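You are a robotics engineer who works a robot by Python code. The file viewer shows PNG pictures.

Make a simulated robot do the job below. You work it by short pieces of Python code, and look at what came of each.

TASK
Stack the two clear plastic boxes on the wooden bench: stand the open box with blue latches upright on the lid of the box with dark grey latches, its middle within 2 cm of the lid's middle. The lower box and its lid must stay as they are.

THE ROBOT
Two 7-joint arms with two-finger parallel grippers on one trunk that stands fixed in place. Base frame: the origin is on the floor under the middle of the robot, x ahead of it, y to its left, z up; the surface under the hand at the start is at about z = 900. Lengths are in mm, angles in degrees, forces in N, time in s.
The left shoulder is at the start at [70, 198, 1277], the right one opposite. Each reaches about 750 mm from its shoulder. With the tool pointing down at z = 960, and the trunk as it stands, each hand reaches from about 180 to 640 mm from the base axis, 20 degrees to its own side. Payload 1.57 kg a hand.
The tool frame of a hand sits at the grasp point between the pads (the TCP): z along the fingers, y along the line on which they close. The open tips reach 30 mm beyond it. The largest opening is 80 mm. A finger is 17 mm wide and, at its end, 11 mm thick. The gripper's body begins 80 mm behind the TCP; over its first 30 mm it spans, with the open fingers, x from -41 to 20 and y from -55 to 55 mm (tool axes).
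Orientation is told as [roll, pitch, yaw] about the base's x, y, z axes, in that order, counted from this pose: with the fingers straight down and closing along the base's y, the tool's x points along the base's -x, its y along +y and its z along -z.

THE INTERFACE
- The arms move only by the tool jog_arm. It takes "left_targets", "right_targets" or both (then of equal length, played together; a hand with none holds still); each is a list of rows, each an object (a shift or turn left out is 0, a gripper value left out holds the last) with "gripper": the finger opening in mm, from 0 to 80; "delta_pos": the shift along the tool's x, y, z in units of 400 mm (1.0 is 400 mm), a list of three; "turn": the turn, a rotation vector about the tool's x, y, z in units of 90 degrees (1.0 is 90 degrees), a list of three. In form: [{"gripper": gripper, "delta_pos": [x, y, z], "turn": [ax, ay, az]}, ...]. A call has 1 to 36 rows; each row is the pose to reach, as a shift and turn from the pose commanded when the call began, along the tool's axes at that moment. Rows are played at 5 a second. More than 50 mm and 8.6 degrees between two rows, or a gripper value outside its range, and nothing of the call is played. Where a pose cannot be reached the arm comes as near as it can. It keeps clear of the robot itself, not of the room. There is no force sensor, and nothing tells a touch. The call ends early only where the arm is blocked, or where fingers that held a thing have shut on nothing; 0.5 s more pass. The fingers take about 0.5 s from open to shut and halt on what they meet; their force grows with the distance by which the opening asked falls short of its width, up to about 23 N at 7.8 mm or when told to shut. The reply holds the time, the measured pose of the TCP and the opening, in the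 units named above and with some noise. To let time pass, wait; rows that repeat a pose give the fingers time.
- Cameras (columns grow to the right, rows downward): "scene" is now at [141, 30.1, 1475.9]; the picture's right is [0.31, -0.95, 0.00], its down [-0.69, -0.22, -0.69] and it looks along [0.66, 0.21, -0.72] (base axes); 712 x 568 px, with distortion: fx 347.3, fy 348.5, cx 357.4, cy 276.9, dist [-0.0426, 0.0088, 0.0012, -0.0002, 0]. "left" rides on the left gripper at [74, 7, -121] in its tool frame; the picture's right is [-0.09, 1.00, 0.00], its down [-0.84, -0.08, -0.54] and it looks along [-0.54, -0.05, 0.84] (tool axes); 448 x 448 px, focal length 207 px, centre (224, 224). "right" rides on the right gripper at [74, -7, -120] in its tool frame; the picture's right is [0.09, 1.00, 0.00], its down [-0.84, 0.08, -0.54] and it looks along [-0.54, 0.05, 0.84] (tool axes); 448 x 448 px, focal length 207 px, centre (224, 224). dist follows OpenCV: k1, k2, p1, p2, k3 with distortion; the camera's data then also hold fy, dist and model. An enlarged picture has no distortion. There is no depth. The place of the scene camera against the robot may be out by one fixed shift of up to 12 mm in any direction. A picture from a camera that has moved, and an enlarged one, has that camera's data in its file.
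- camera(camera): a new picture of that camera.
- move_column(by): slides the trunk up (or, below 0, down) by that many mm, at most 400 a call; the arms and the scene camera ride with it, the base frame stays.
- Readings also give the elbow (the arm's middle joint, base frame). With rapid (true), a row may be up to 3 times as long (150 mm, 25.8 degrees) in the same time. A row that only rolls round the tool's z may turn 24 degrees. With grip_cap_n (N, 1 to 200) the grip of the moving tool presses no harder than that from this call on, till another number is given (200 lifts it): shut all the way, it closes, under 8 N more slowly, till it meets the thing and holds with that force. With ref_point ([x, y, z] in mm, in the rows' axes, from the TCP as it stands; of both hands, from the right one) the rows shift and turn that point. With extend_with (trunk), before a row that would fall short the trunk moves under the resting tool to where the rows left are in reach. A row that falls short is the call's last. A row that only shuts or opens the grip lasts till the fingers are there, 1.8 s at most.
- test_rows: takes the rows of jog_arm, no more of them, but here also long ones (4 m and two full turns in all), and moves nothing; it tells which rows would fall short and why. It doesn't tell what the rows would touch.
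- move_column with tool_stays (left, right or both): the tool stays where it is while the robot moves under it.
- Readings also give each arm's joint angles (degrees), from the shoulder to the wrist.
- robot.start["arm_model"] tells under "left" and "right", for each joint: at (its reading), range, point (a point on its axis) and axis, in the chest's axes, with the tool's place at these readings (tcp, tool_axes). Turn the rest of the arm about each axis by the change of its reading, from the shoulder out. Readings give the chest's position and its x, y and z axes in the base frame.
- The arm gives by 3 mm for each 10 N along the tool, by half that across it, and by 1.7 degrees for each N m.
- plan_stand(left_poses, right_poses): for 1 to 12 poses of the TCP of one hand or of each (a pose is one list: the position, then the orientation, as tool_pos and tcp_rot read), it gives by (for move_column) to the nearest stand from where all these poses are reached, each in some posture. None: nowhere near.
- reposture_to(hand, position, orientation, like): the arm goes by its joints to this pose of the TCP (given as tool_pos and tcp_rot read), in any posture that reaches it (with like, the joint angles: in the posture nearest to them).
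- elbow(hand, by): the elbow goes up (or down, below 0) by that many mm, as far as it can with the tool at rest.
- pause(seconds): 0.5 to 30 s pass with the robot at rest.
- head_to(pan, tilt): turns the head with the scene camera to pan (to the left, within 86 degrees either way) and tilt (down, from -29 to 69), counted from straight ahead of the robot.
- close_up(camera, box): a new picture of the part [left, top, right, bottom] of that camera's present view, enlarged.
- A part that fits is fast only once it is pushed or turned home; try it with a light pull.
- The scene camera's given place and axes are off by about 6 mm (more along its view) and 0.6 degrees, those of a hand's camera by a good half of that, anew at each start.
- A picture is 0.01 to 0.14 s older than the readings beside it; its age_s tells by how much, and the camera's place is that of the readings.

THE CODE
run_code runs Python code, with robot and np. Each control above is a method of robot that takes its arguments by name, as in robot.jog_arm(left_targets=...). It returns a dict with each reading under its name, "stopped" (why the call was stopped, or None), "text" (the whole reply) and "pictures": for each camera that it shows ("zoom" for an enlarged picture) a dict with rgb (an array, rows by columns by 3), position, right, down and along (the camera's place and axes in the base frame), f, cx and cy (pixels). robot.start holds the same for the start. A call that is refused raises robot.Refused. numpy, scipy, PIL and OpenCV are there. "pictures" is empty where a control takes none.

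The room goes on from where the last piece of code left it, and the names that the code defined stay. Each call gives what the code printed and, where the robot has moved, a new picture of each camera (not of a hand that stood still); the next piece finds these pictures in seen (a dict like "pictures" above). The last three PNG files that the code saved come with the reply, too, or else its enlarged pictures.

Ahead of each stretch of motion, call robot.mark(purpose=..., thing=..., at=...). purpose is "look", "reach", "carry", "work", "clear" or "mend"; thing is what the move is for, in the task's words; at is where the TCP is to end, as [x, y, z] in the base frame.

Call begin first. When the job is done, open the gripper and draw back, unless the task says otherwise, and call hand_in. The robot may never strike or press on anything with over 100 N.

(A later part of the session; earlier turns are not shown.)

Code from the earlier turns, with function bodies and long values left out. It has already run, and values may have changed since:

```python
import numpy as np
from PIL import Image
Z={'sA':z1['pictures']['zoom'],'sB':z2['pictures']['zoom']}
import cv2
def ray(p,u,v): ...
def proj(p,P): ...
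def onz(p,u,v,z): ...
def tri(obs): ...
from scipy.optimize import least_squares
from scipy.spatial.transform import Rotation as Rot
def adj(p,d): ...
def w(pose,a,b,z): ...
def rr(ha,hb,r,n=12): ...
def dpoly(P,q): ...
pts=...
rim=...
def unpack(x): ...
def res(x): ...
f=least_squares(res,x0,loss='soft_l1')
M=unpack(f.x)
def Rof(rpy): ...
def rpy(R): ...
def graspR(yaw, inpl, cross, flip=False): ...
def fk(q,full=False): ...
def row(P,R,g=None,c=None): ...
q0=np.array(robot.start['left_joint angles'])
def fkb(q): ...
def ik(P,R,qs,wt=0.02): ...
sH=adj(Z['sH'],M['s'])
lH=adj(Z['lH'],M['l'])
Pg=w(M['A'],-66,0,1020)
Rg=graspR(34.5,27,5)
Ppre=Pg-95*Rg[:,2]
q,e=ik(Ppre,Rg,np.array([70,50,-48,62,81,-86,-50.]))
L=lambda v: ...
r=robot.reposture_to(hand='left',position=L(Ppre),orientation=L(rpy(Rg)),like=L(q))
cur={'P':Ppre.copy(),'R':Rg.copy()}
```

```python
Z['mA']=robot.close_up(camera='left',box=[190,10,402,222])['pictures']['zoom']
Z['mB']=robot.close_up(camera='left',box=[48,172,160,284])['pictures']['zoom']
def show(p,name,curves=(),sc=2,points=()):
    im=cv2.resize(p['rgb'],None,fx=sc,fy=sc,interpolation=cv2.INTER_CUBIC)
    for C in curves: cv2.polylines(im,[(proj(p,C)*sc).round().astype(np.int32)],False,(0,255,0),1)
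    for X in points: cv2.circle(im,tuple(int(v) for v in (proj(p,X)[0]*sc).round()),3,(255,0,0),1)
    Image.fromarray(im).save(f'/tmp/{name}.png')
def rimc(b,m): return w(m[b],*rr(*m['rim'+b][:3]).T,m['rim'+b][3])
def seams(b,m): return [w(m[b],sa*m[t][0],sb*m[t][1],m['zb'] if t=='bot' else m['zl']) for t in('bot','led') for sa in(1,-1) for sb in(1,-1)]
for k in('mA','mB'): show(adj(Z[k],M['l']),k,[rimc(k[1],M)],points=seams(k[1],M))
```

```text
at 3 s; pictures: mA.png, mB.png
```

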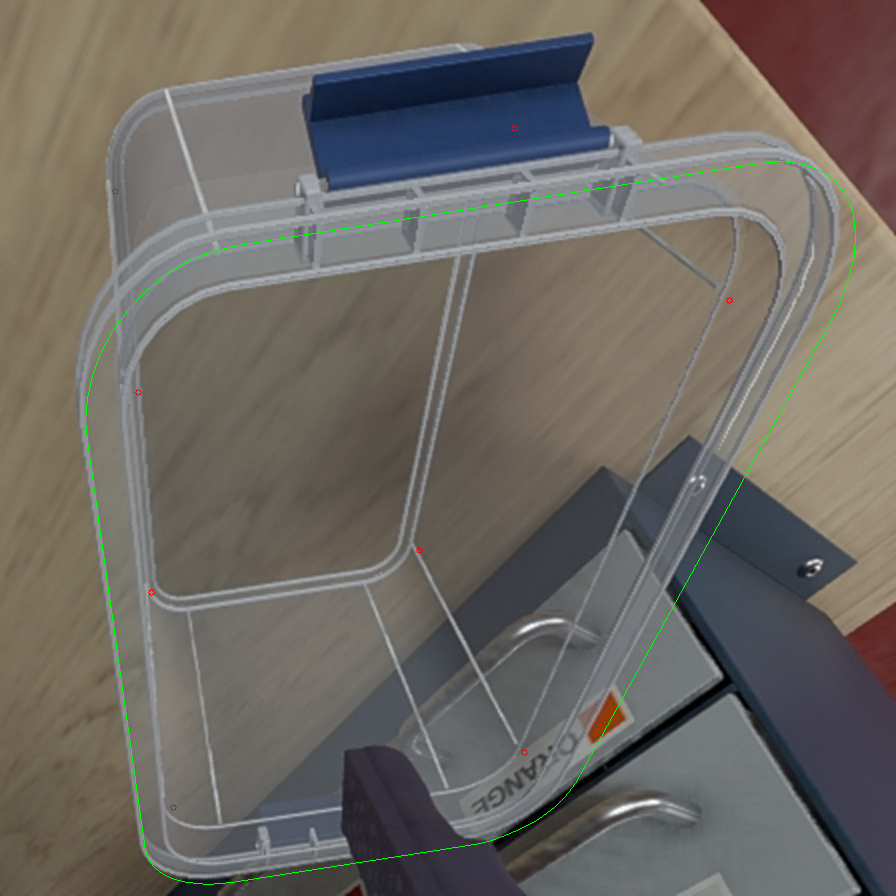

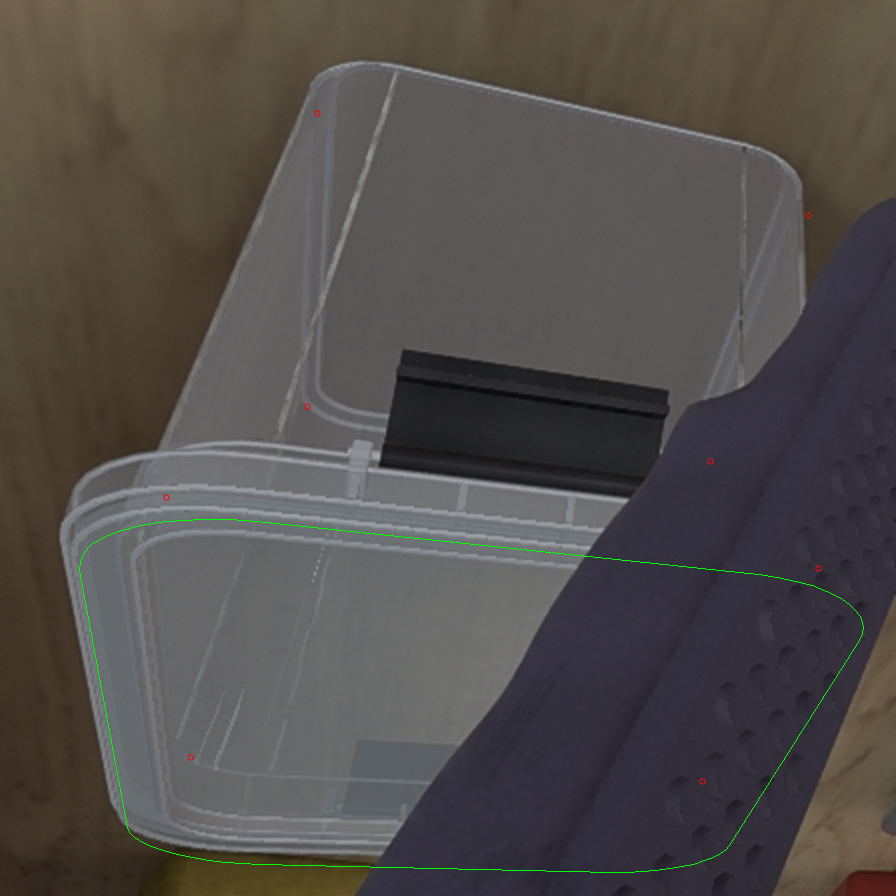

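```python
def adjc(p,d):
    Rc=np.c_[p['right'],p['down'],p['along']];return adj(p,np.r_[Rc@d[:3],Rc@d[3:]])
pts2=pts+[('mA','led',1,1,720,289),('mA','led',1,-1,520,749),('mA','bot',1,-1,412,543),
('mA','sbot',-1,1,166,90),('mA','sbot',1,1,459,44),('mA','sbot',1,-1,366,584),('mA','sbot',-1,-1,189,610),('mA','sled',1,-1,447,790),('mA','sled',-1,-1,220,825),('mA','sled',-1,1,218,249),
('mB','sbot',-1,1,397,66),('mB','sbot',1,1,745,144),('lA','sbot',1,-1,307,480),('lA','sled',1,-1,309,703),('sA','sled',1,1,302,415),('sB','sled',1,1,343,255)]
rim2=dict(rim);rim2['mA']=[(83,420),(112,640),(143,850),(200,879),(400,853),(700,515),(835,225),(765,151),(400,212),(215,243),(120,302)]
rim2['mB']=[(72,548),(190,508),(500,535),(95,690),(122,818),(330,852)]
def unpack(x): return dict(A=x[0:3],B=x[3:6],zb=x[6],bot=x[7:9],led=x[9:11],zl=x[11],rimA=x[12:16],rimB=x[16:20],s=x[20:26],l=x[26:32],m=x[26:32],r=x[32:38],sbot=x[38:40],sled=x[40:42])
def res(x):
    m=unpack(x);r=[];C={k:adjc(Z[k],m[k[0]]) for k in Z}
    for k,t,sa,sb,u,v in pts2:
        r+=list(proj(C[k],w(m[k[1]],sa*m[t][0],sb*m[t][1],m['zb'] if 'bot' in t else m['zl']))[0]-[u/2,v/2])
    for k,Ls in rim2.items():
        P=proj(C[k],rimc(k[1],m));r+=[dpoly(P,np.array(q)/2) for q in Ls]
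    r=list(np.array(r)/1.2)
    r+=list(m['s']/[7,7,9,.5,.5,.5])+list(m['l']/[2.5,2.5,3,.3,.3,.3])+list(m['r']/[2.5,2.5,3,.3,.3,.3])
    return np.array(r)
f2=least_squares(res,np.r_[f.x[:20],np.zeros(18),36,78,40,85],loss='soft_l1');M2=unpack(f2.x);print(M2,np.abs(f2.fun).max(),f2.fun.std())
print(unpack(np.sqrt(np.diag(np.linalg.inv(f2.jac.T@f2.jac)))))
for k in('mA','mB'): show(adjc(Z[k],M2['l']),k,[rimc(k[1],M2)],points=seams(k[1],M2))
def loc(pose,P):
    c,s=np.cos(np.radians(pose[2])),np.sin(np.radians(pose[2]));d=P[:2]-pose[:2];return np.array([c*d[0]+s*d[1],-s*d[0]+c*d[1],P[2]])
mA=adjc(Z['mA'],M2['l'])
for uv in[(127,400),(163,820),(781,270),(400,260)]: print('inner rim',loc(M2['A'],onz(mA,uv[0]/2,uv[1]/2,M2['rimA'][3])))
```

```text
{'A': array([678.09, 382.14,  34.39]), 'B': array([535.42,  68.41,   0.05]), 'zb': np.float64(898.7558593993112), 'bot': array([52.25, 64.4 ]), 'led': array([59.8, 68.7]), 'zl': np.float64(998.7677376700007), 'rimA': array([  69.56,   97.39,   27.85, 1014.46]), 'rimB': array([  67.69,   97.11,   26.62, 1017.23]), 's': array([-1.59, 15.27,  4.95,  0.04, -0.04,  0.07]), 'l': array([ 3.51, -3.75, -2.44,  0.05,  0.09,  0.01]), 'm': array([ 3.51, -3.75, -2.44,  0.05,  0.09,  0.01]), 'r': array([-0.88, -1.18, -4.22,  0.11, -0.45,  0.01]), 'sbot': array([36.26, 81.06]), 'sled': array([40.67, 88.24])} 3.487547359532973 0.938538174915682
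{'A': array([1.47, 2.27, 0.2 ]), 'B': array([0.7 , 1.51, 0.21]), 'zb': np.float64(3.5260494638772912), 'bot': array([0.39, 0.43]), 'led': array([0.57, 0.46]), 'zl': np.float64(3.2602110919347744), 'rimA': array([0.54, 0.63, 1.  , 3.22]), 'rimB': array([0.55, 0.6 , 1.52, 3.12]), 's': array([2.21, 3.14, 3.05, 0.15, 0.18, 0.14]), 'l': array([1.98, 2.72, 2.82, 0.13, 0.14, 0.14]), 'm': array([1.98, 2.72, 2.82, 0.13, 0.14, 0.14]), 'r': array([2.02, 2.31, 2.89, 0.2 , 0.18, 0.17]), 'sbot': array([0.34, 0.59]), 'sled': array([0.44, 0.7 ])}
inner rim [ -60.57   73.74 1014.46]
inner rim [ -61.81  -58.59 1014.46]
inner rim [  58.47   78.83 1014.46]
inner rim [ -12.52   89.98 1014.46]
at 3 s; pictures: mA.png, mB.png
```

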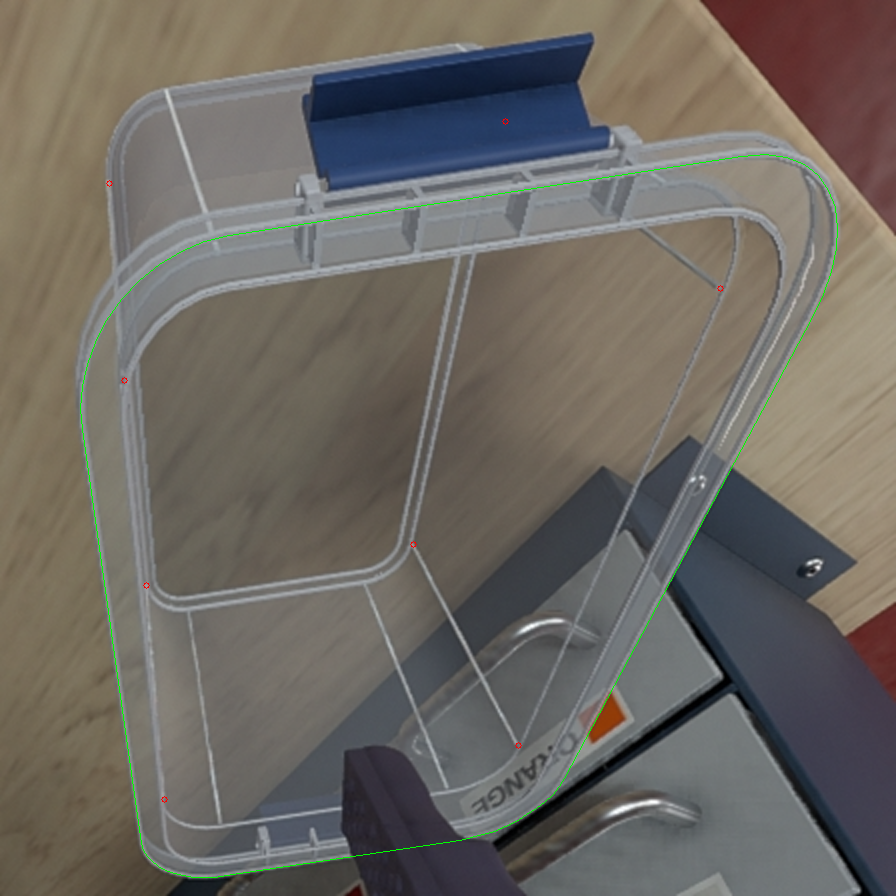

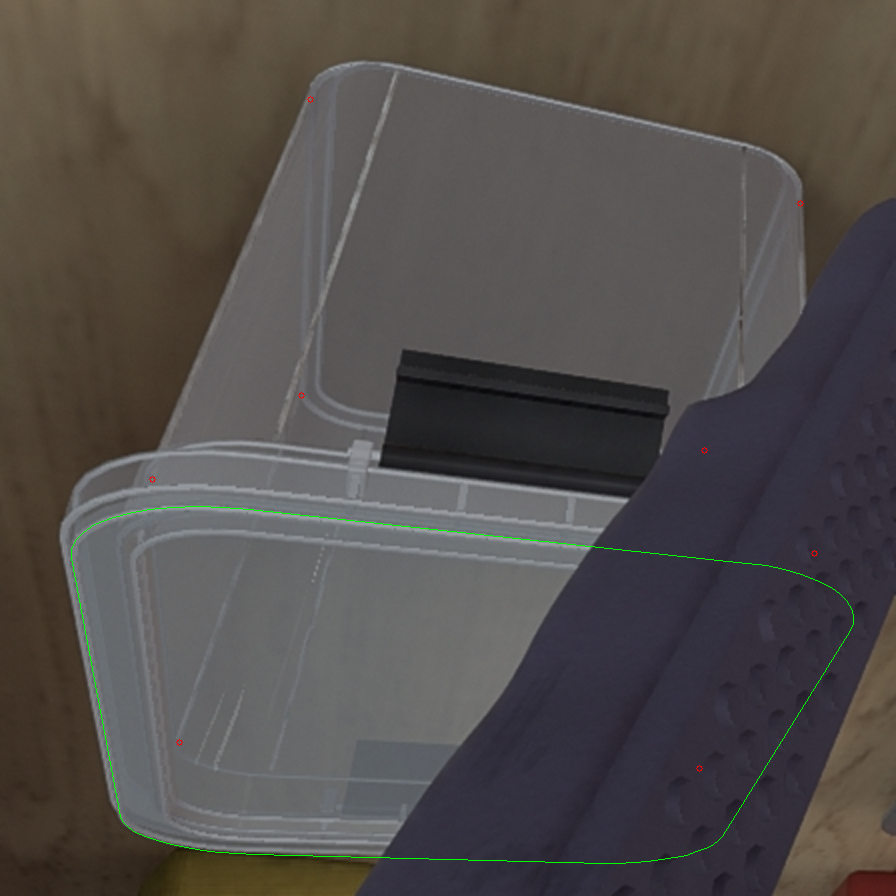

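```python
zt=robot.close_up(camera='left',box=[140,125,300,285])['pictures']['zoom']
Pm=np.array(r['left_tool_pos']);Rm=Rof(r['left_tcp_rot'])
tips=[np.array([Pm+Rm@[x,s*39.9,z] for x,z in[(-8.5,-30),(-8.5,30),(8.5,30),(8.5,-30)]]) for s in(1,-1)]
show(zt,'tip0',tips);show(adjc(zt,M2['l']),'tip1',tips)
Pg=w(M2['A'],-66.5,-2,1013);Rg=graspR(34.4,27,6);print(Pg,np.linalg.norm(Pg-210*Rg[:,2]-[71,198,1278]))
def ease(n): t=np.arange(1,n+1)/n;return (1-np.cos(np.pi*t))/2
def slerp(Ra,Rb,t): return Ra@Rot.from_rotvec(t*Rot.from_matrix(Ra.T@Rb).as_rotvec()).as_matrix()
down=[row(cur['P']+(Pg-cur['P'])*t,slerp(cur['R'],Rg,t),80-44*t) for t in ease(7)]
print(robot.test_rows(left_targets=down+[row(Pg+[-40,-10,6],Rg),row(Pg+[-60,-40,160],Rg),row([470,68,1170],graspR(0,27,5)),row([470,68,1130],graspR(0,27,5))])['text'])
```

```text
[ 624.34  342.93 1013.  ] 533.8732943811771
every row is in reach
at 3 s; pictures: scene, tip0.png, tip1.png
```

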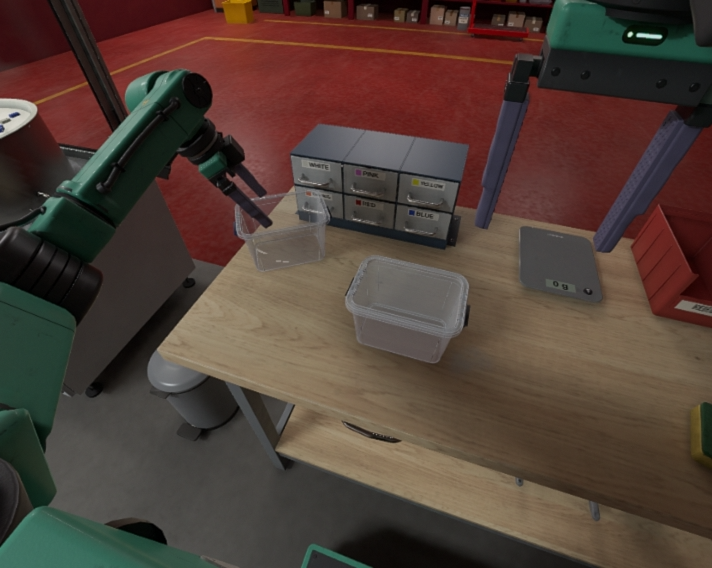

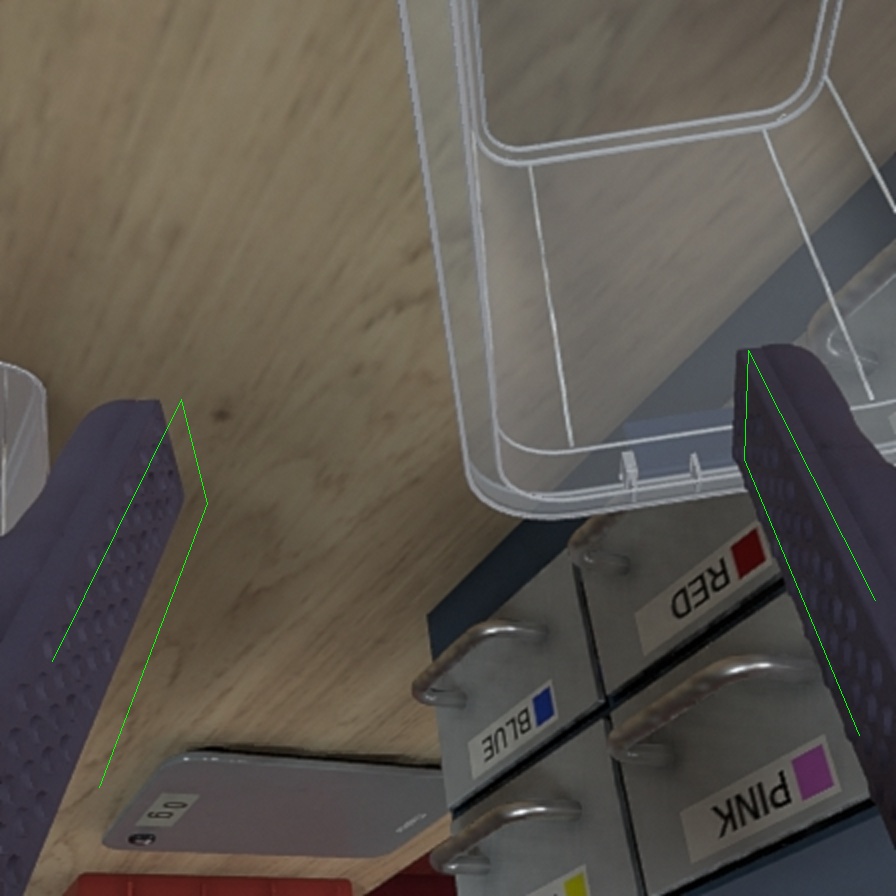

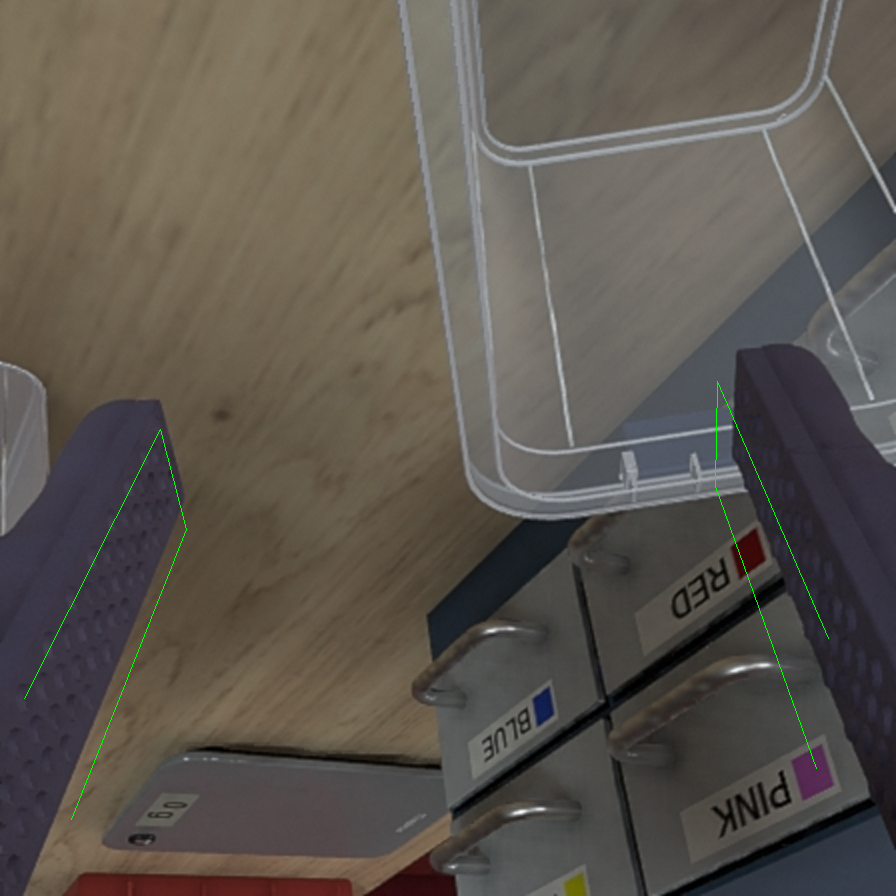

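```python
tipobs=[([8.5,-39.9,30],(160,400)),([-8.5,-39.9,30],(184,502)),([8.5,39.9,30],(737,350)),([-8.5,39.9,30],(733,458))]
def res3(x):
    c=adjc(zt,x[26:32]);return np.r_[res(x),np.concatenate([(proj(c,Pm+Rm@np.array(X))[0]-np.array(uv)/2)/2.0 for X,uv in tipobs])]
f3=least_squares(res3,f2.x,loss='soft_l1');M3=unpack(f3.x);print(M3,f3.fun[-8:],f3.fun.std())
Pg=w(M3['A'],-(M3['rimA'][0]-3),-2,M3['rimA'][3]-2);Rg=graspR(M3['A'][2],27,5.5);print(Pg)
assert np.linalg.norm(Pg-[624.3,342.9,1013])<8
down=[row(cur['P']+(Pg-cur['P'])*t,slerp(cur['R'],Rg,t),80-44*t) for t in ease(7)]
robot.mark(purpose='reach',thing='open box with blue latches',at=L(Pg))
r=robot.jog_arm(left_targets=down);print(r['text']);cur={'P':Pg.copy(),'R':Rg.copy()};print(rpy(Rg))
```

```text
{'A': array([677.6 , 377.9 ,  34.18]), 'B': array([535.68,  68.23,  -0.07]), 'zb': np.float64(902.8007775941487), 'bot': array([51.63, 63.65]), 'led': array([59.06, 67.86]), 'zl': np.float64(1001.7505925749817), 'rimA': array([  68.8 ,   96.19,   27.67, 1017.26]), 'rimB': array([  67.01,   96.06,   26.28, 1019.76]), 's': array([-1.47, 13.45, 10.21,  0.04,  0.08,  0.2 ]), 'l': array([ 2.6 ,  0.21,  1.65,  0.16, -0.11,  0.15]), 'm': array([ 2.6 ,  0.21,  1.65,  0.16, -0.11,  0.15]), 'r': array([ 0.7 , -0.43, -1.24,  0.08, -0.55,  0.14]), 'sbot': array([35.87, 80.15]), 'sled': array([40.2 , 87.12])} [ 0.52  0.13  1.4   0.65 -0.8  -0.22 -0.52  0.18] 0.9707389125776557
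[ 624.29  339.28 1015.26]
clock: 5.0
left_tool_pos: [625.1, 338.9, 1014.8]
left_tcp_rot: [6.0, -26.9, -58.5]
left_opening: 38.0
left_joint angles: [63.6, 39.4, -46.1, 51.7, 76.7, -76.2, -55.8]
left_elbow: [263.0, 344.3, 1205.4]
right_tool_pos: [389.0, -44.2, 1316.2]
right_tcp_rot: [-0.2, 0.2, 0.0]
right_opening: 79.7
right_joint angles: [120.4, 27.2, -74.4, 98.4, 123.6, -112.6, 82.0]
right_elbow: [268.0, -288.7, 1404.0]
left joints allow a turn about the tool's z of: [110.0, -230.0]
trunk travel left (down, up): [-851.0, 89.0]
chest position: [4.1, 0.2, 1277.7]
chest axes: [[1.0, 0.0, -0.003], [0.0, 1.0, -0.0008], [0.003, 0.0008, 1.0]]
head pan, tilt: [18.1, 46.2]
[  6.17 -26.87 -58.61]
at 5 s; pictures: scene, left
```

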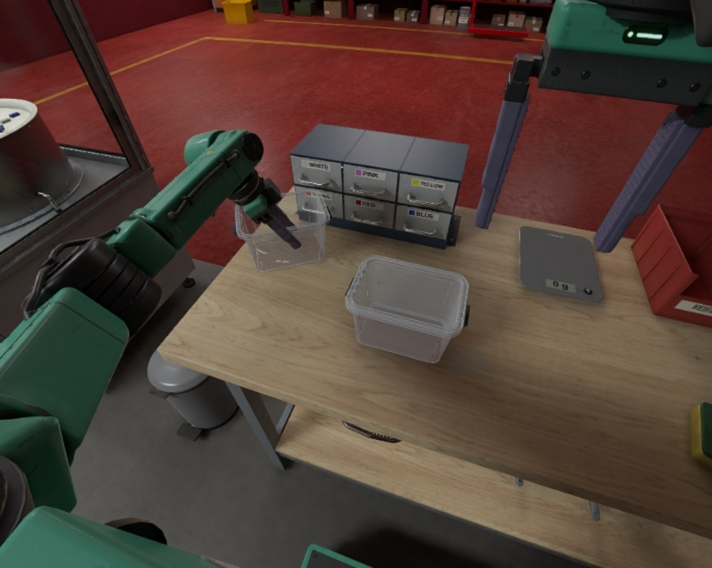

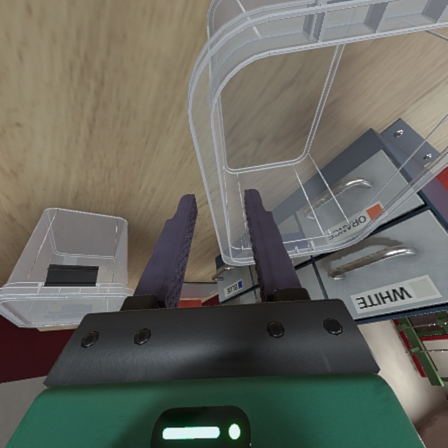

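```python
pre=seen['left']
robot.mark(purpose='reach',thing='open box with blue latches',at=L(Pg))
r=robot.jog_arm(left_targets=[{'gripper':0}]);print(r['text'])
p=robot.camera(camera='left')['pictures']['left']
show(adjc(pre,M3['l']),'pre',[rimc('A',M3),rimc('B',M3)],points=seams('A',M3)+seams('B',M3))
show(adjc(p,M3['l']),'post',[rimc('A',M3),rimc('B',M3)],points=seams('A',M3))
```

```text
clock: 5.5
left_tool_pos: [624.3, 340.4, 1014.5]
left_tcp_rot: [5.9, -27.0, -58.4]
left_opening: 9.0
left_joint angles: [63.7, 39.3, -46.1, 51.2, 76.7, -76.2, -56.1]
left_elbow: [263.4, 342.6, 1207.3]
right_tool_pos: [389.2, -44.1, 1316.1]
right_tcp_rot: [-0.2, 0.2, 0.0]
right_opening: 79.7
right_joint angles: [120.3, 27.1, -74.4, 98.4, 123.5, -112.6, 82.0]
right_elbow: [268.0, -288.7, 1404.0]
left joints allow a turn about the tool's z of: [110.0, -230.0]
trunk travel left (down, up): [-851.0, 89.0]
chest position: [4.3, 0.4, 1277.7]
chest axes: [[1.0, 0.0, -0.0031], [0.0, 1.0, -0.0009], [0.0031, 0.0009, 1.0]]
head pan, tilt: [18.1, 46.2]
at 6 s; pictures: scene, left, pre.png, post.png
```

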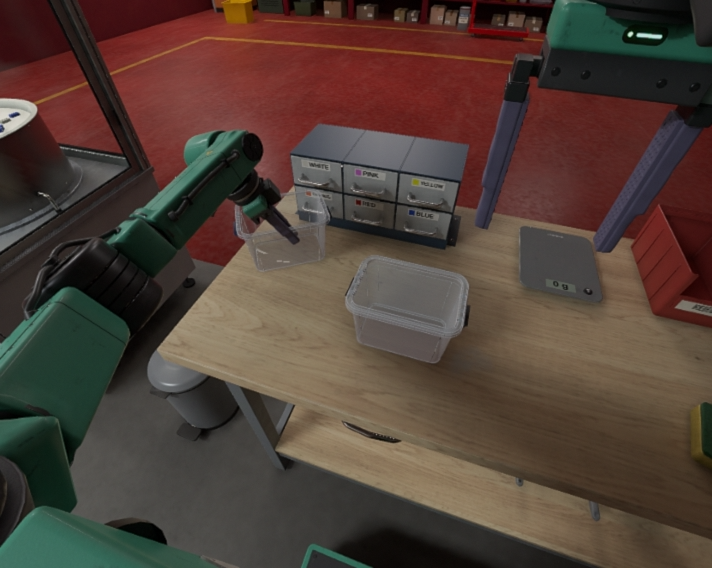

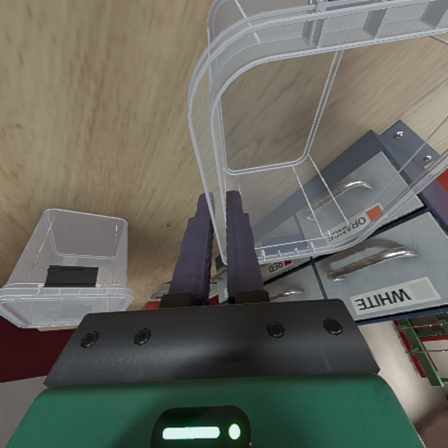

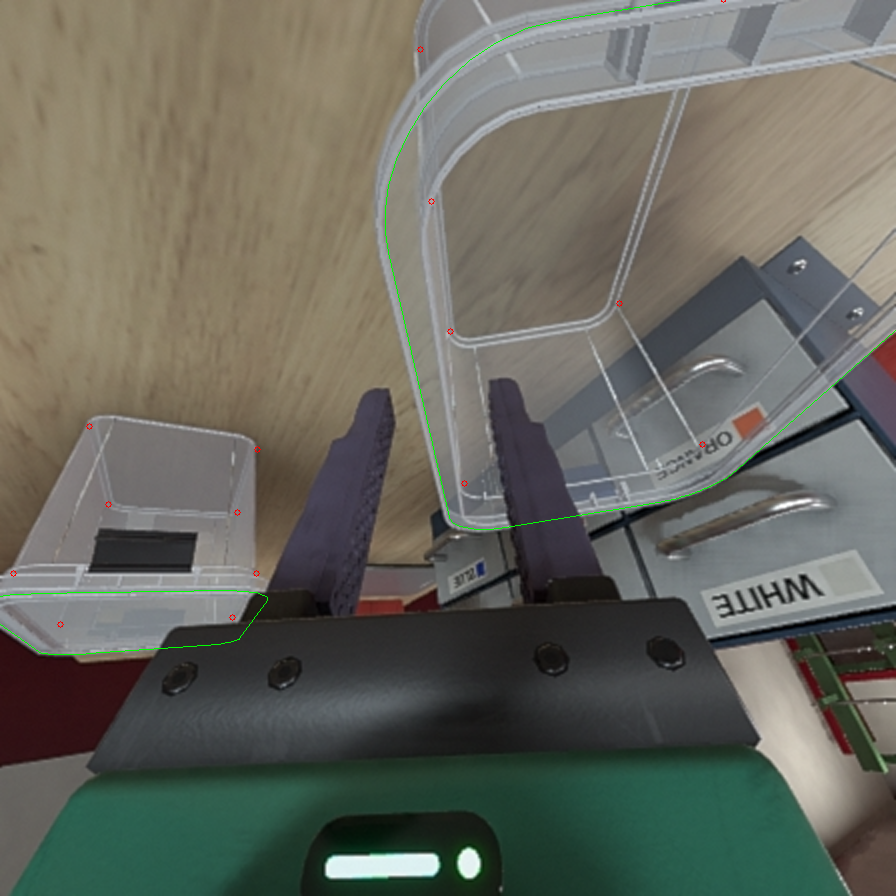

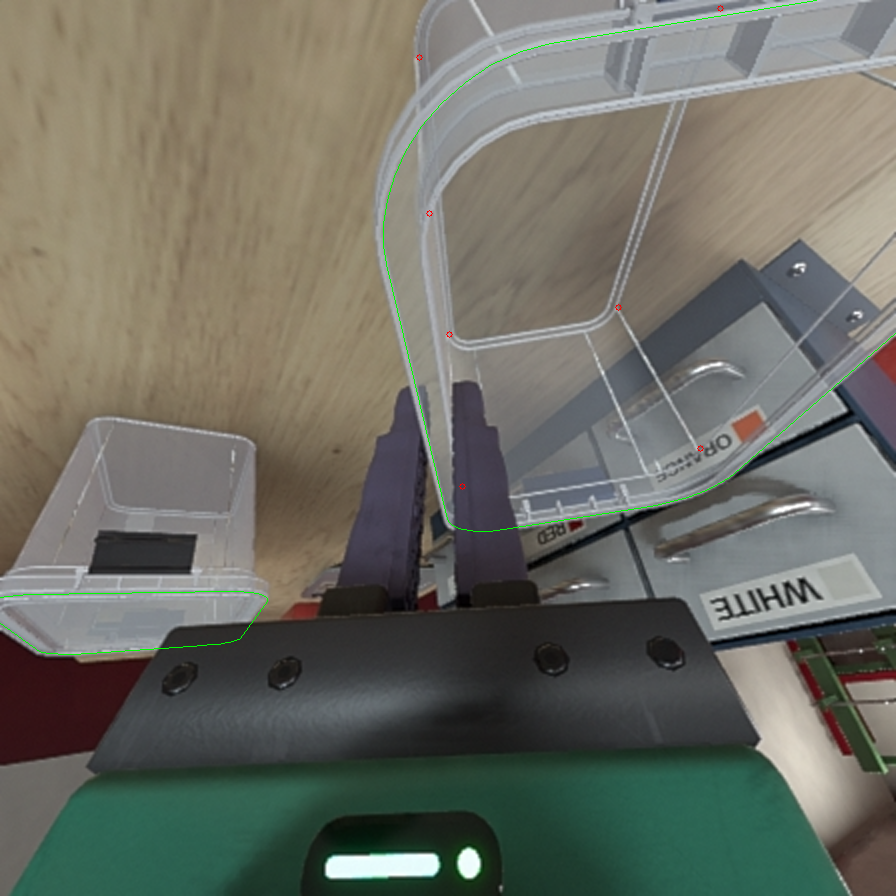

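```python
from scipy.interpolate import PchipInterpolator
Rz=lambda a:Rot.from_euler('z',a,degrees=True).as_matrix()
A0=np.r_[M3['A'][:2],M3['zb']];yaw0=M3['A'][2]
tP=Rz(yaw0).T@(Pg-A0);tR=Rz(yaw0).T@Rg
def tool(b): return np.r_[b[0],b[1],M3['zb']+b[2]]+Rz(b[3])@tP,Rz(b[3])@tR
K=np.array([[A0[0],A0[1],0,yaw0],[672,378,4,yaw0],[638,377,10,yaw0],[608,368,65,33],[586,335,135,28],[580,318,150,26]])
sp=PchipInterpolator([0,1,4,7,10,12],K)
poses=[tool(sp(i)) for i in range(1,13)]
rows=[row(*p) for p in poses]
t=robot.test_rows(left_targets=rows)['text'];print(t)
assert 'every row' in t
robot.mark(purpose='carry',thing='open box with blue latches',at=L(poses[-1][0]))
r=robot.jog_arm(left_targets=rows);print(r['text'],r['stopped']);cur={'P':poses[-1][0],'R':poses[-1][1]};print(cur['P'],rpy(cur['R']))
```

```text
every row is in reach
clock: 8.5
left_tool_pos: [523.2, 286.9, 1163.8]
left_tcp_rot: [5.9, -26.6, -66.5]
left_opening: 9.0
left_joint angles: [60.3, 62.4, -36.1, 99.6, 91.3, -93.2, -33.7]
left_elbow: [193.2, 411.5, 1233.0]
right_tool_pos: [389.2, -43.9, 1316.1]
right_tcp_rot: [-0.2, 0.2, 0.0]
right_opening: 79.7
right_joint angles: [120.4, 27.1, -74.4, 98.2, 123.5, -112.7, 81.9]
right_elbow: [270.8, -287.9, 1400.0]
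left joints allow a turn about the tool's z of: [130.0, -200.0]
trunk travel left (down, up): [-851.0, 89.0]
chest position: [3.9, 0.4, 1277.2]
chest axes: [[1.0, 0.0, -0.0028], [0.0, 1.0, -0.001], [0.0028, 0.001, 1.0]]
head pan, tilt: [18.1, 46.2] None
[ 521.74  287.36 1165.26] [  6.17 -26.87 -66.8 ]
at 8 s; pictures: scene, left
```

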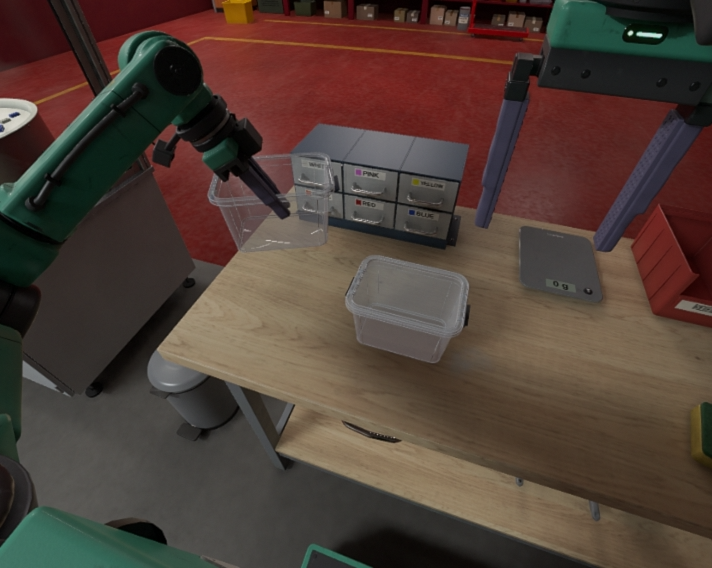

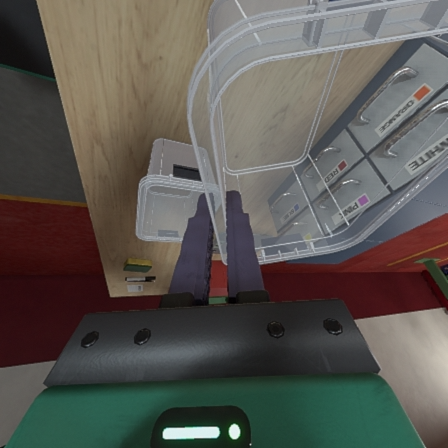

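```python
Bx,By,Byaw=M3['B']
K=np.array([[580,318,150,26],[574,302,152,24.5],[552,200,156,12],[538,95,150,1.5],[Bx-0.5,By+2,139,Byaw],[Bx-1,By,132,Byaw]])
sp=PchipInterpolator([0,1,4,7,9,10],K)
poses=[tool(sp(i)) for i in range(1,11)]
rows=[row(*p) for p in poses]
t=robot.test_rows(left_targets=rows)['text'];print(t)
assert 'every row' in t
robot.mark(purpose='carry',thing='open box with blue latches',at=L(poses[-1][0]))
r=robot.jog_arm(left_targets=rows);print(r['text'],r['stopped']);cur={'P':poses[-1][0],'R':poses[-1][1]};print(cur['P'],rpy(cur['R']))
def held(X,r):
    Pm=np.array(r['left_tool_pos']);Rm=Rof(r['left_tcp_rot']);Pq=np.array([624.3,340.4,1014.5]);Rq=Rof([5.9,-27.0,-58.4])
    return Pm+(np.array(X)-Pq)@Rq@Rm.T
print('bottom centre',held(A0,r),'bottom pts',held(seams('A',M3)[:4],r))
zs=robot.close_up(camera='scene',box=[300,180,520,370])['pictures']['zoom']
p=robot.camera(camera='left')['pictures']['left']
show(adjc(zs,M3['s']),'hs',[held(rimc('A',M3),r),rimc('B',M3)],points=list(held(seams('A',M3),r)))
show(adjc(p,M3['l']),'hl',[held(rimc('A',M3),r),rimc('B',M3)],points=list(held(seams('A',M3),r)))
```

```text
every row is in reach
clock: 11.5
left_tool_pos: [469.4, 66.1, 1145.7]
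left_tcp_rot: [6.2, -26.9, -93.1]
left_opening: 9.0
left_joint angles: [63.7, 41.8, -47.3, 114.4, 88.2, -92.9, -26.6]
left_elbow: [257.9, 351.1, 1205.0]
right_tool_pos: [388.7, -44.8, 1315.1]
right_tcp_rot: [-0.2, 0.2, 0.0]
right_opening: 79.7
right_joint angles: [120.4, 27.0, -74.3, 98.1, 123.6, -112.7, 81.9]
right_elbow: [270.8, -287.9, 1400.0]
left joints allow a turn about the tool's z of: [140.0, -200.0]
trunk travel left (down, up): [-851.0, 89.0]
chest position: [4.5, 1.7, 1276.0]
chest axes: [[1.0, 0.0, -0.0029], [0.0, 1.0, -0.0004], [0.0029, 0.0004, 1.0]]
head pan, tilt: [18.1, 46.2] None
[ 468.88   66.32 1147.26] [  6.17 -26.87 -92.87]
bottom centre [ 535.1    66.92 1034.31] bottom pts [[ 587.14  130.22 1034.65]
 [ 586.3     2.93 1034.46]
 [ 483.89  130.9  1034.17]
 [ 483.05    3.61 1033.97]]
at 12 s; pictures: scene, left, hs.png, hl.png
```

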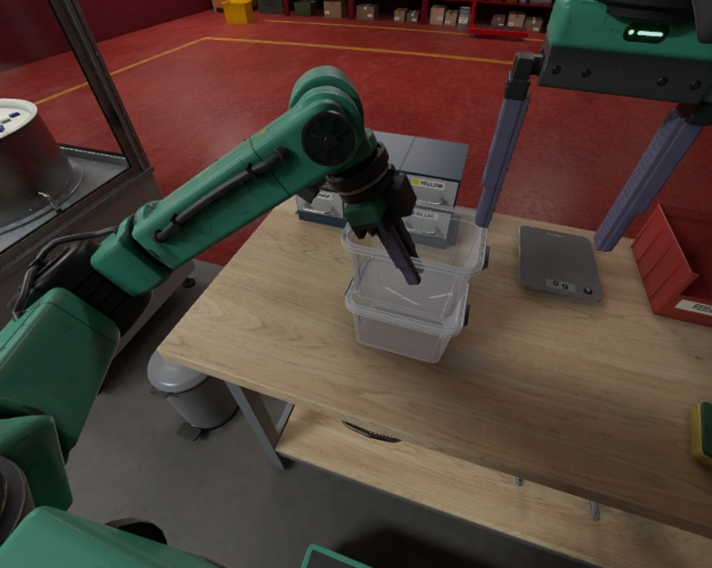

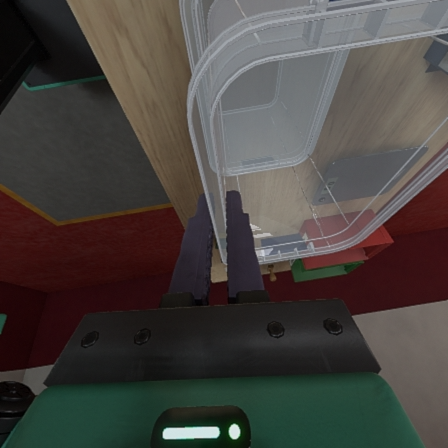

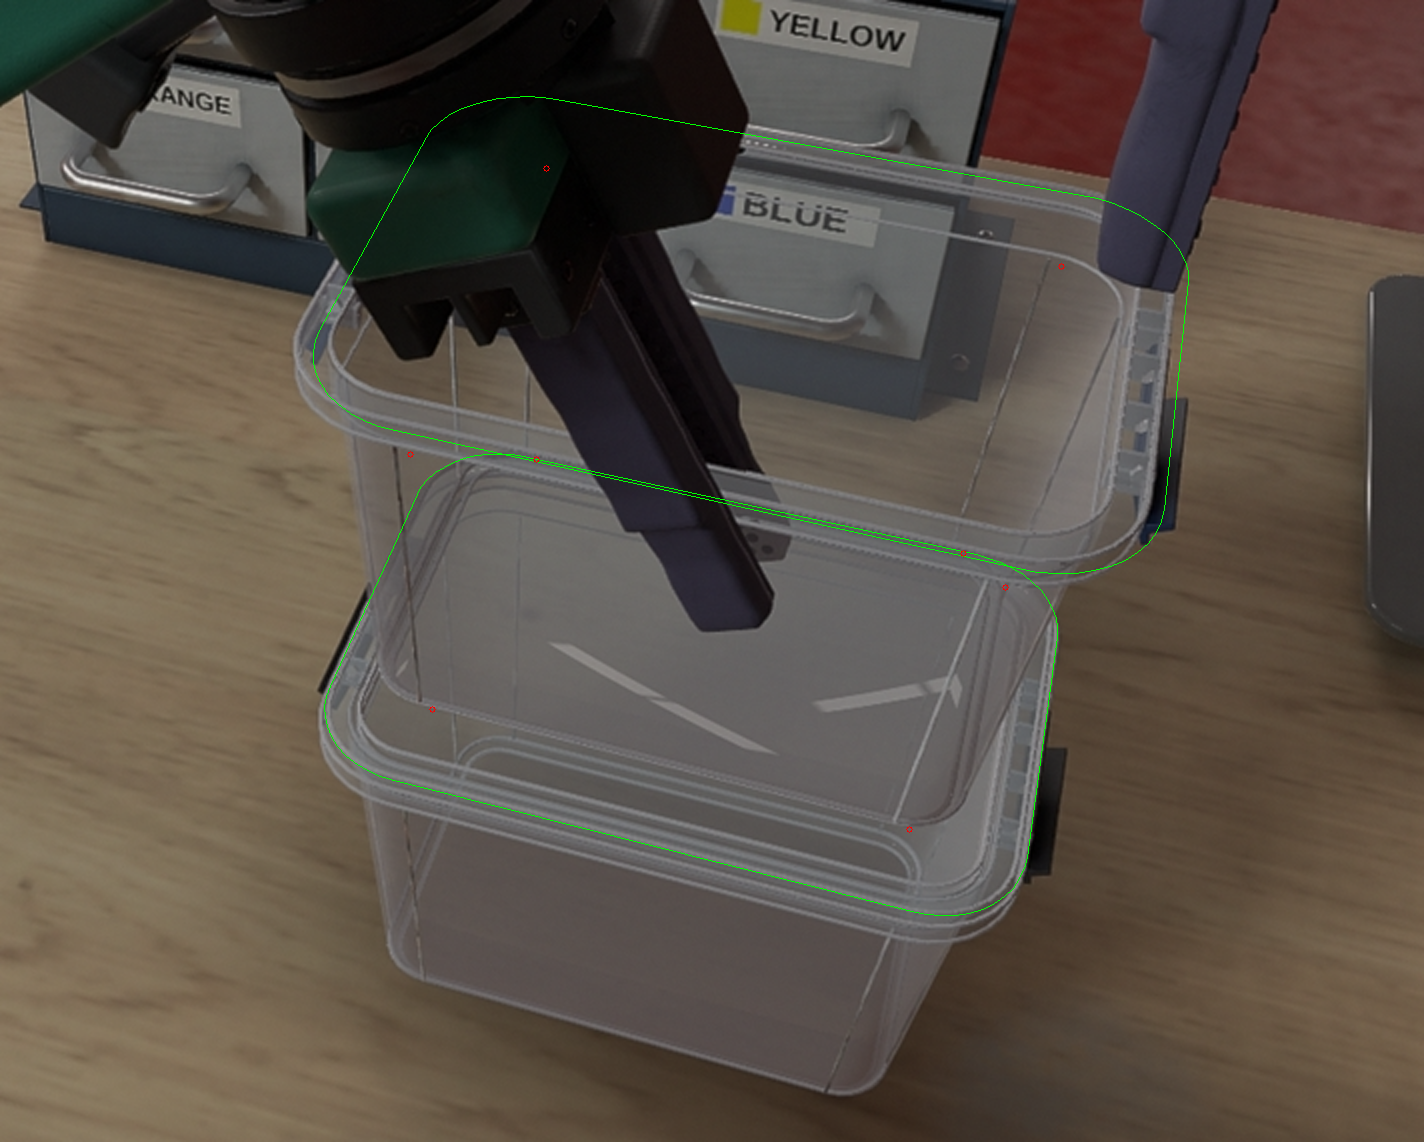

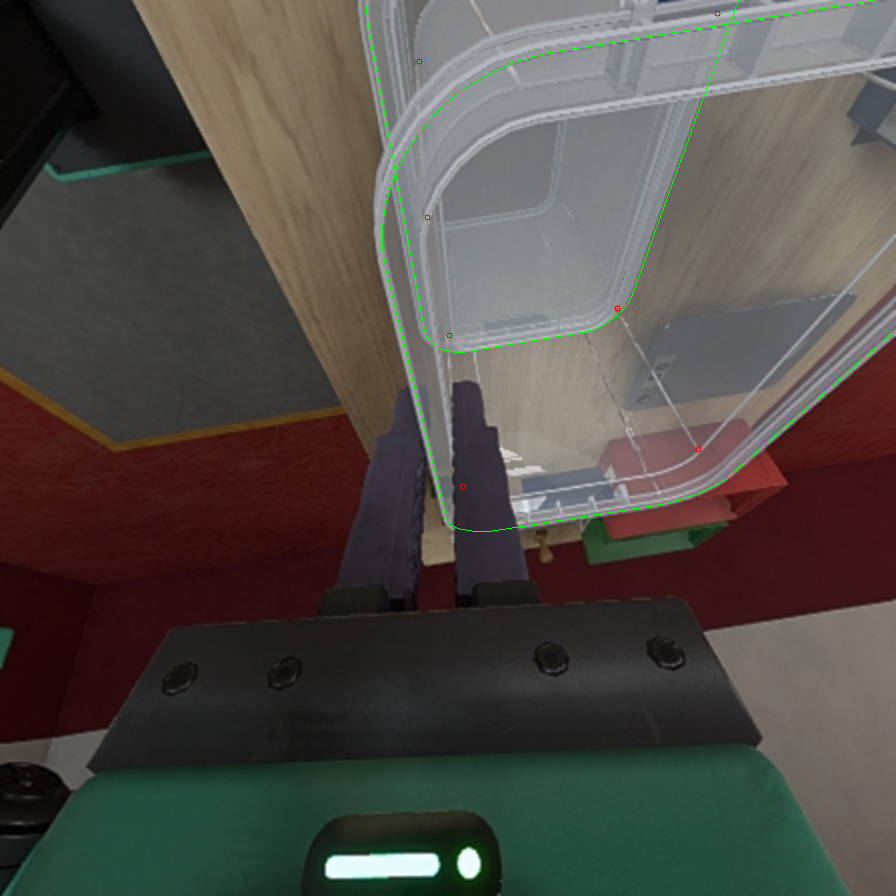

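```python
hov=p
Pd=cur['P']+[0,-1.5,-18.5]
robot.mark(purpose='carry',thing='open box with blue latches',at=L(Pd))
r=robot.jog_arm(left_targets=[row(cur['P']+(Pd-cur['P'])*t,cur['R']) for t in (0.3,0.62,0.85,1)]);print(r['text'],r['stopped']);cur['P']=Pd;print(Pd)
print('bottom centre',held(A0,r))
zs=robot.close_up(camera='scene',box=[300,180,520,370])['pictures']['zoom']
p=robot.camera(camera='left')['pictures']['left']
show(adjc(zs,M3['s']),'hs',[rimc('B',M3)],points=list(held(seams('A',M3),r)))
show(adjc(p,M3['l']),'hl',[held(rimc('A',M3),r),rimc('B',M3)],points=list(held(seams('A',M3),r)))
```

```text
clock: 12.6
left_tool_pos: [468.7, 64.8, 1133.1]
left_tcp_rot: [6.7, -26.9, -93.2]
left_opening: 9.0
left_joint angles: [61.6, 42.2, -48.3, 115.0, 86.2, -90.9, -27.5]
left_elbow: [252.3, 350.6, 1198.7]
right_tool_pos: [386.9, -45.3, 1316.0]
right_tcp_rot: [-0.2, 0.1, 0.0]
right_opening: 79.7
right_joint angles: [120.4, 27.0, -74.4, 98.1, 123.5, -112.7, 81.9]
right_elbow: [270.8, -287.9, 1400.0]
left joints allow a turn about the tool's z of: [140.0, -200.0]
trunk travel left (down, up): [-851.0, 89.0]
chest position: [1.5, 0.8, 1277.2]
chest axes: [[1.0, 0.0001, -0.0011], [-0.0001, 1.0, -0.0006], [0.0011, 0.0006, 1.0]]
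head pan, tilt: [18.1, 46.2] None
[ 468.88   64.82 1128.76]
bottom centre [ 535.26   65.71 1022.23]
at 13 s; pictures: scene, left, hs.png, hl.png
```

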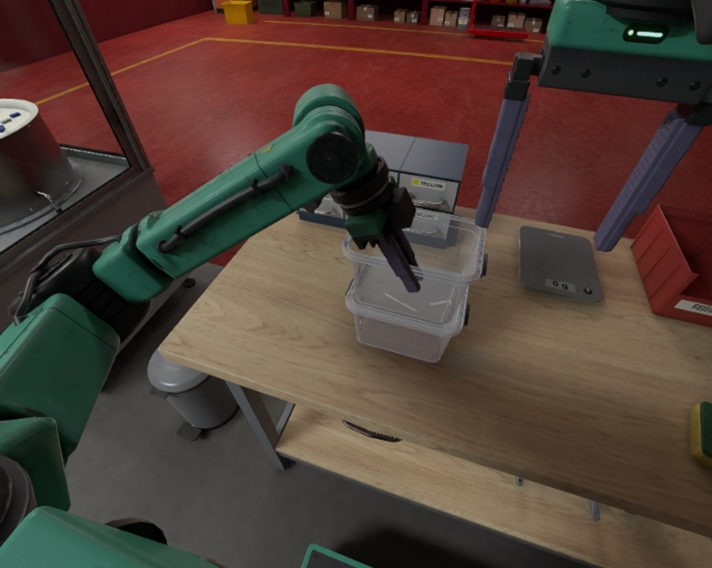

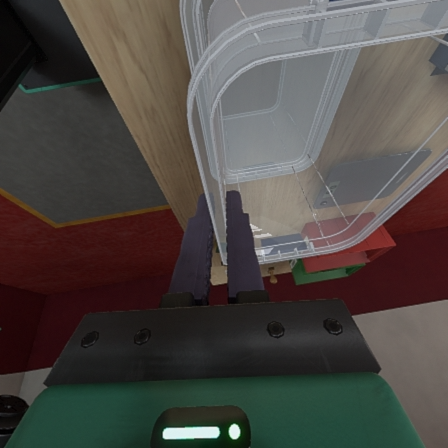

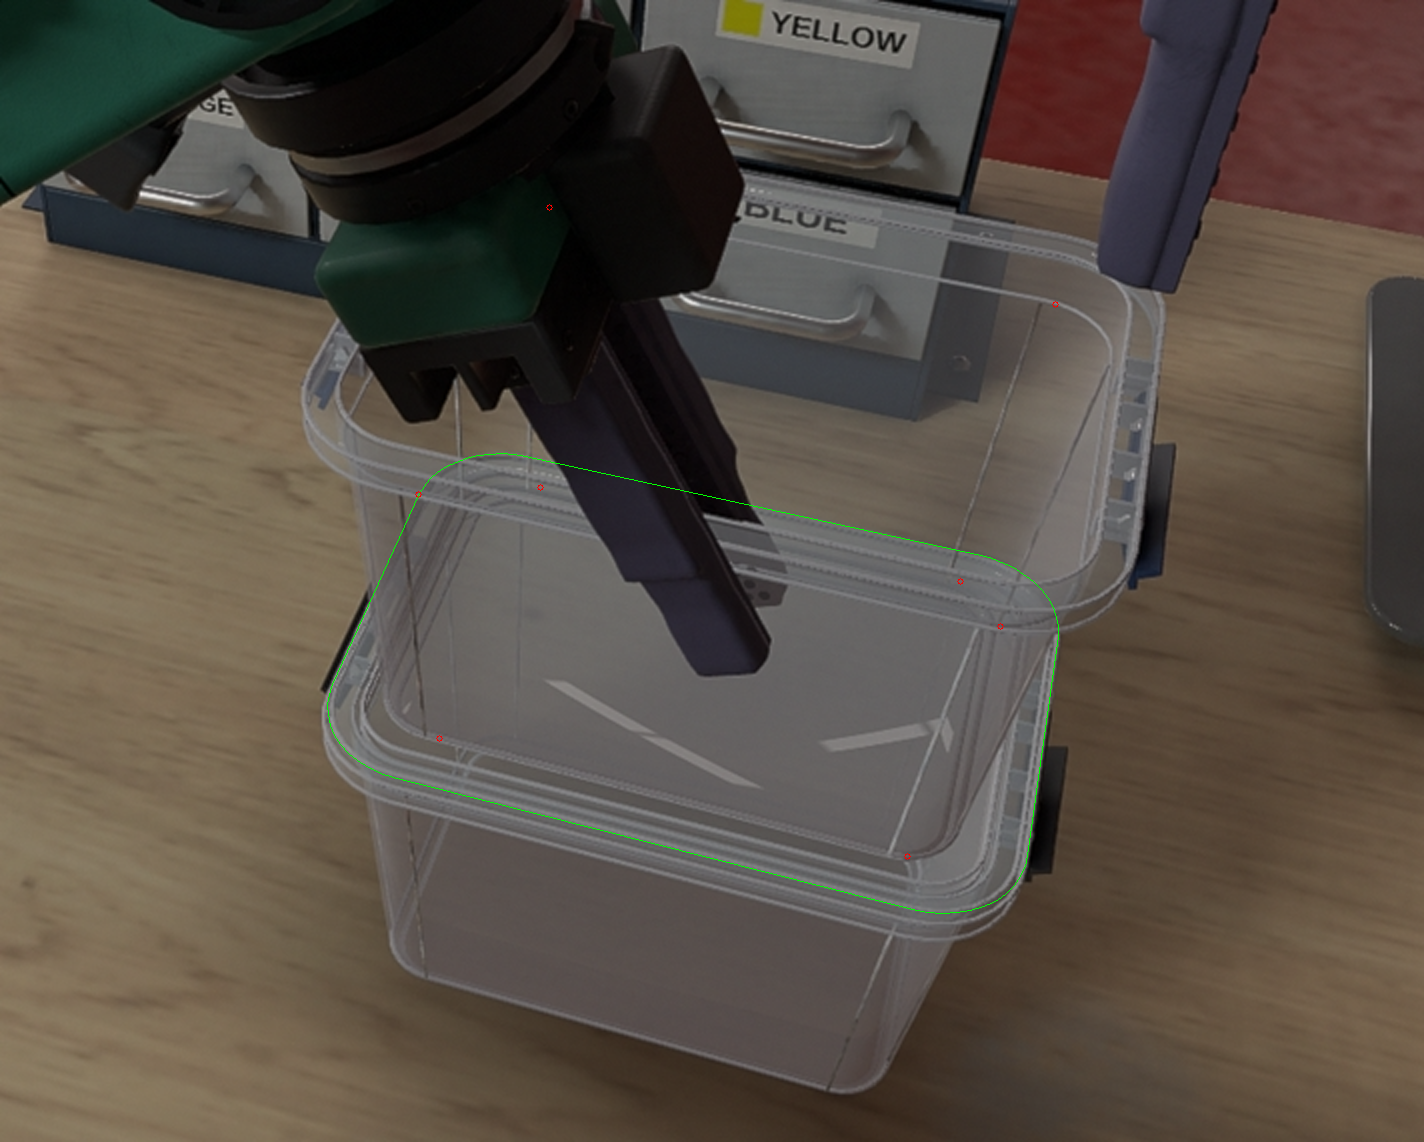

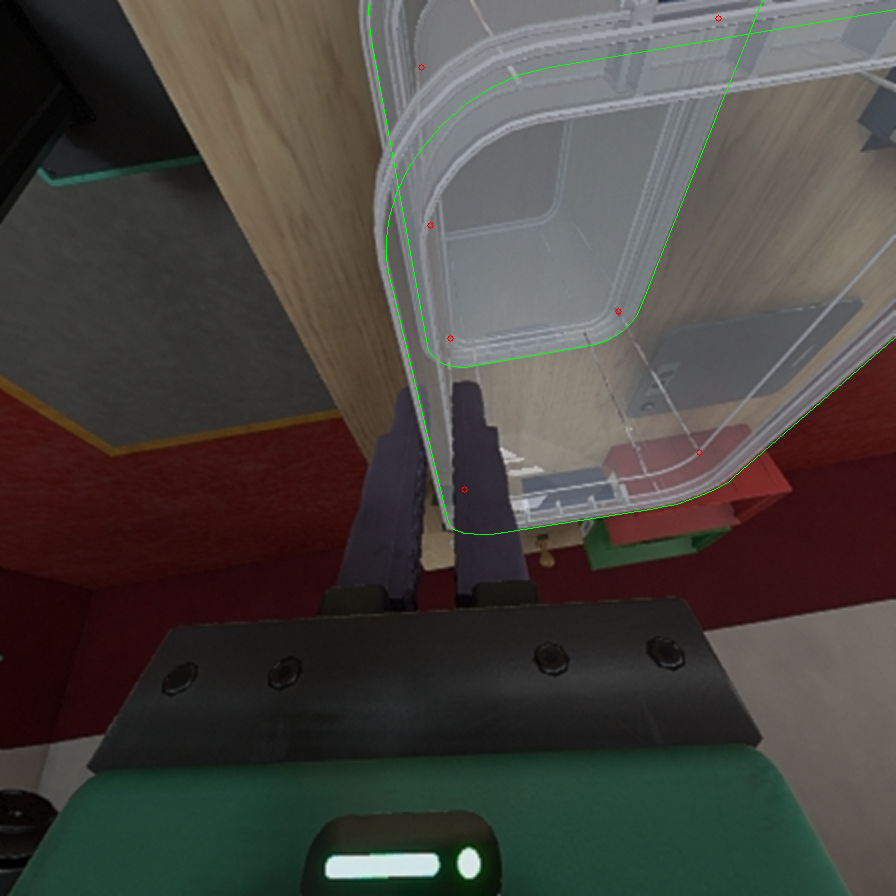

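```python
for i in range(3):
    c=robot.camera(camera='left');pp=c['pictures']['left'];print(pp['position']-hov['position'],pp['along']*100,hov['along']*100,c.get('left_tool_pos'))
a=hov['rgb'].astype(float).mean(2);b=pp['rgb'].astype(float).mean(2)
Image.fromarray(np.dstack([a,b,b]).astype(np.uint8)[0:280,168:448]).resize((1120,1120),Image.BICUBIC).save('/tmp/diff.png')
```

```text
[ -1.9  -0.2 -13.9] [ -0.12 -86.23 -50.65] [ -0.55 -86.26 -50.59] None
[ -1.9  -0.2 -13.9] [ -0.12 -86.23 -50.65] [ -0.55 -86.26 -50.59] None
[ -1.9  -0.2 -13.9] [ -0.12 -86.23 -50.65] [ -0.55 -86.26 -50.59] None
at 13 s; pictures: diff.png
```

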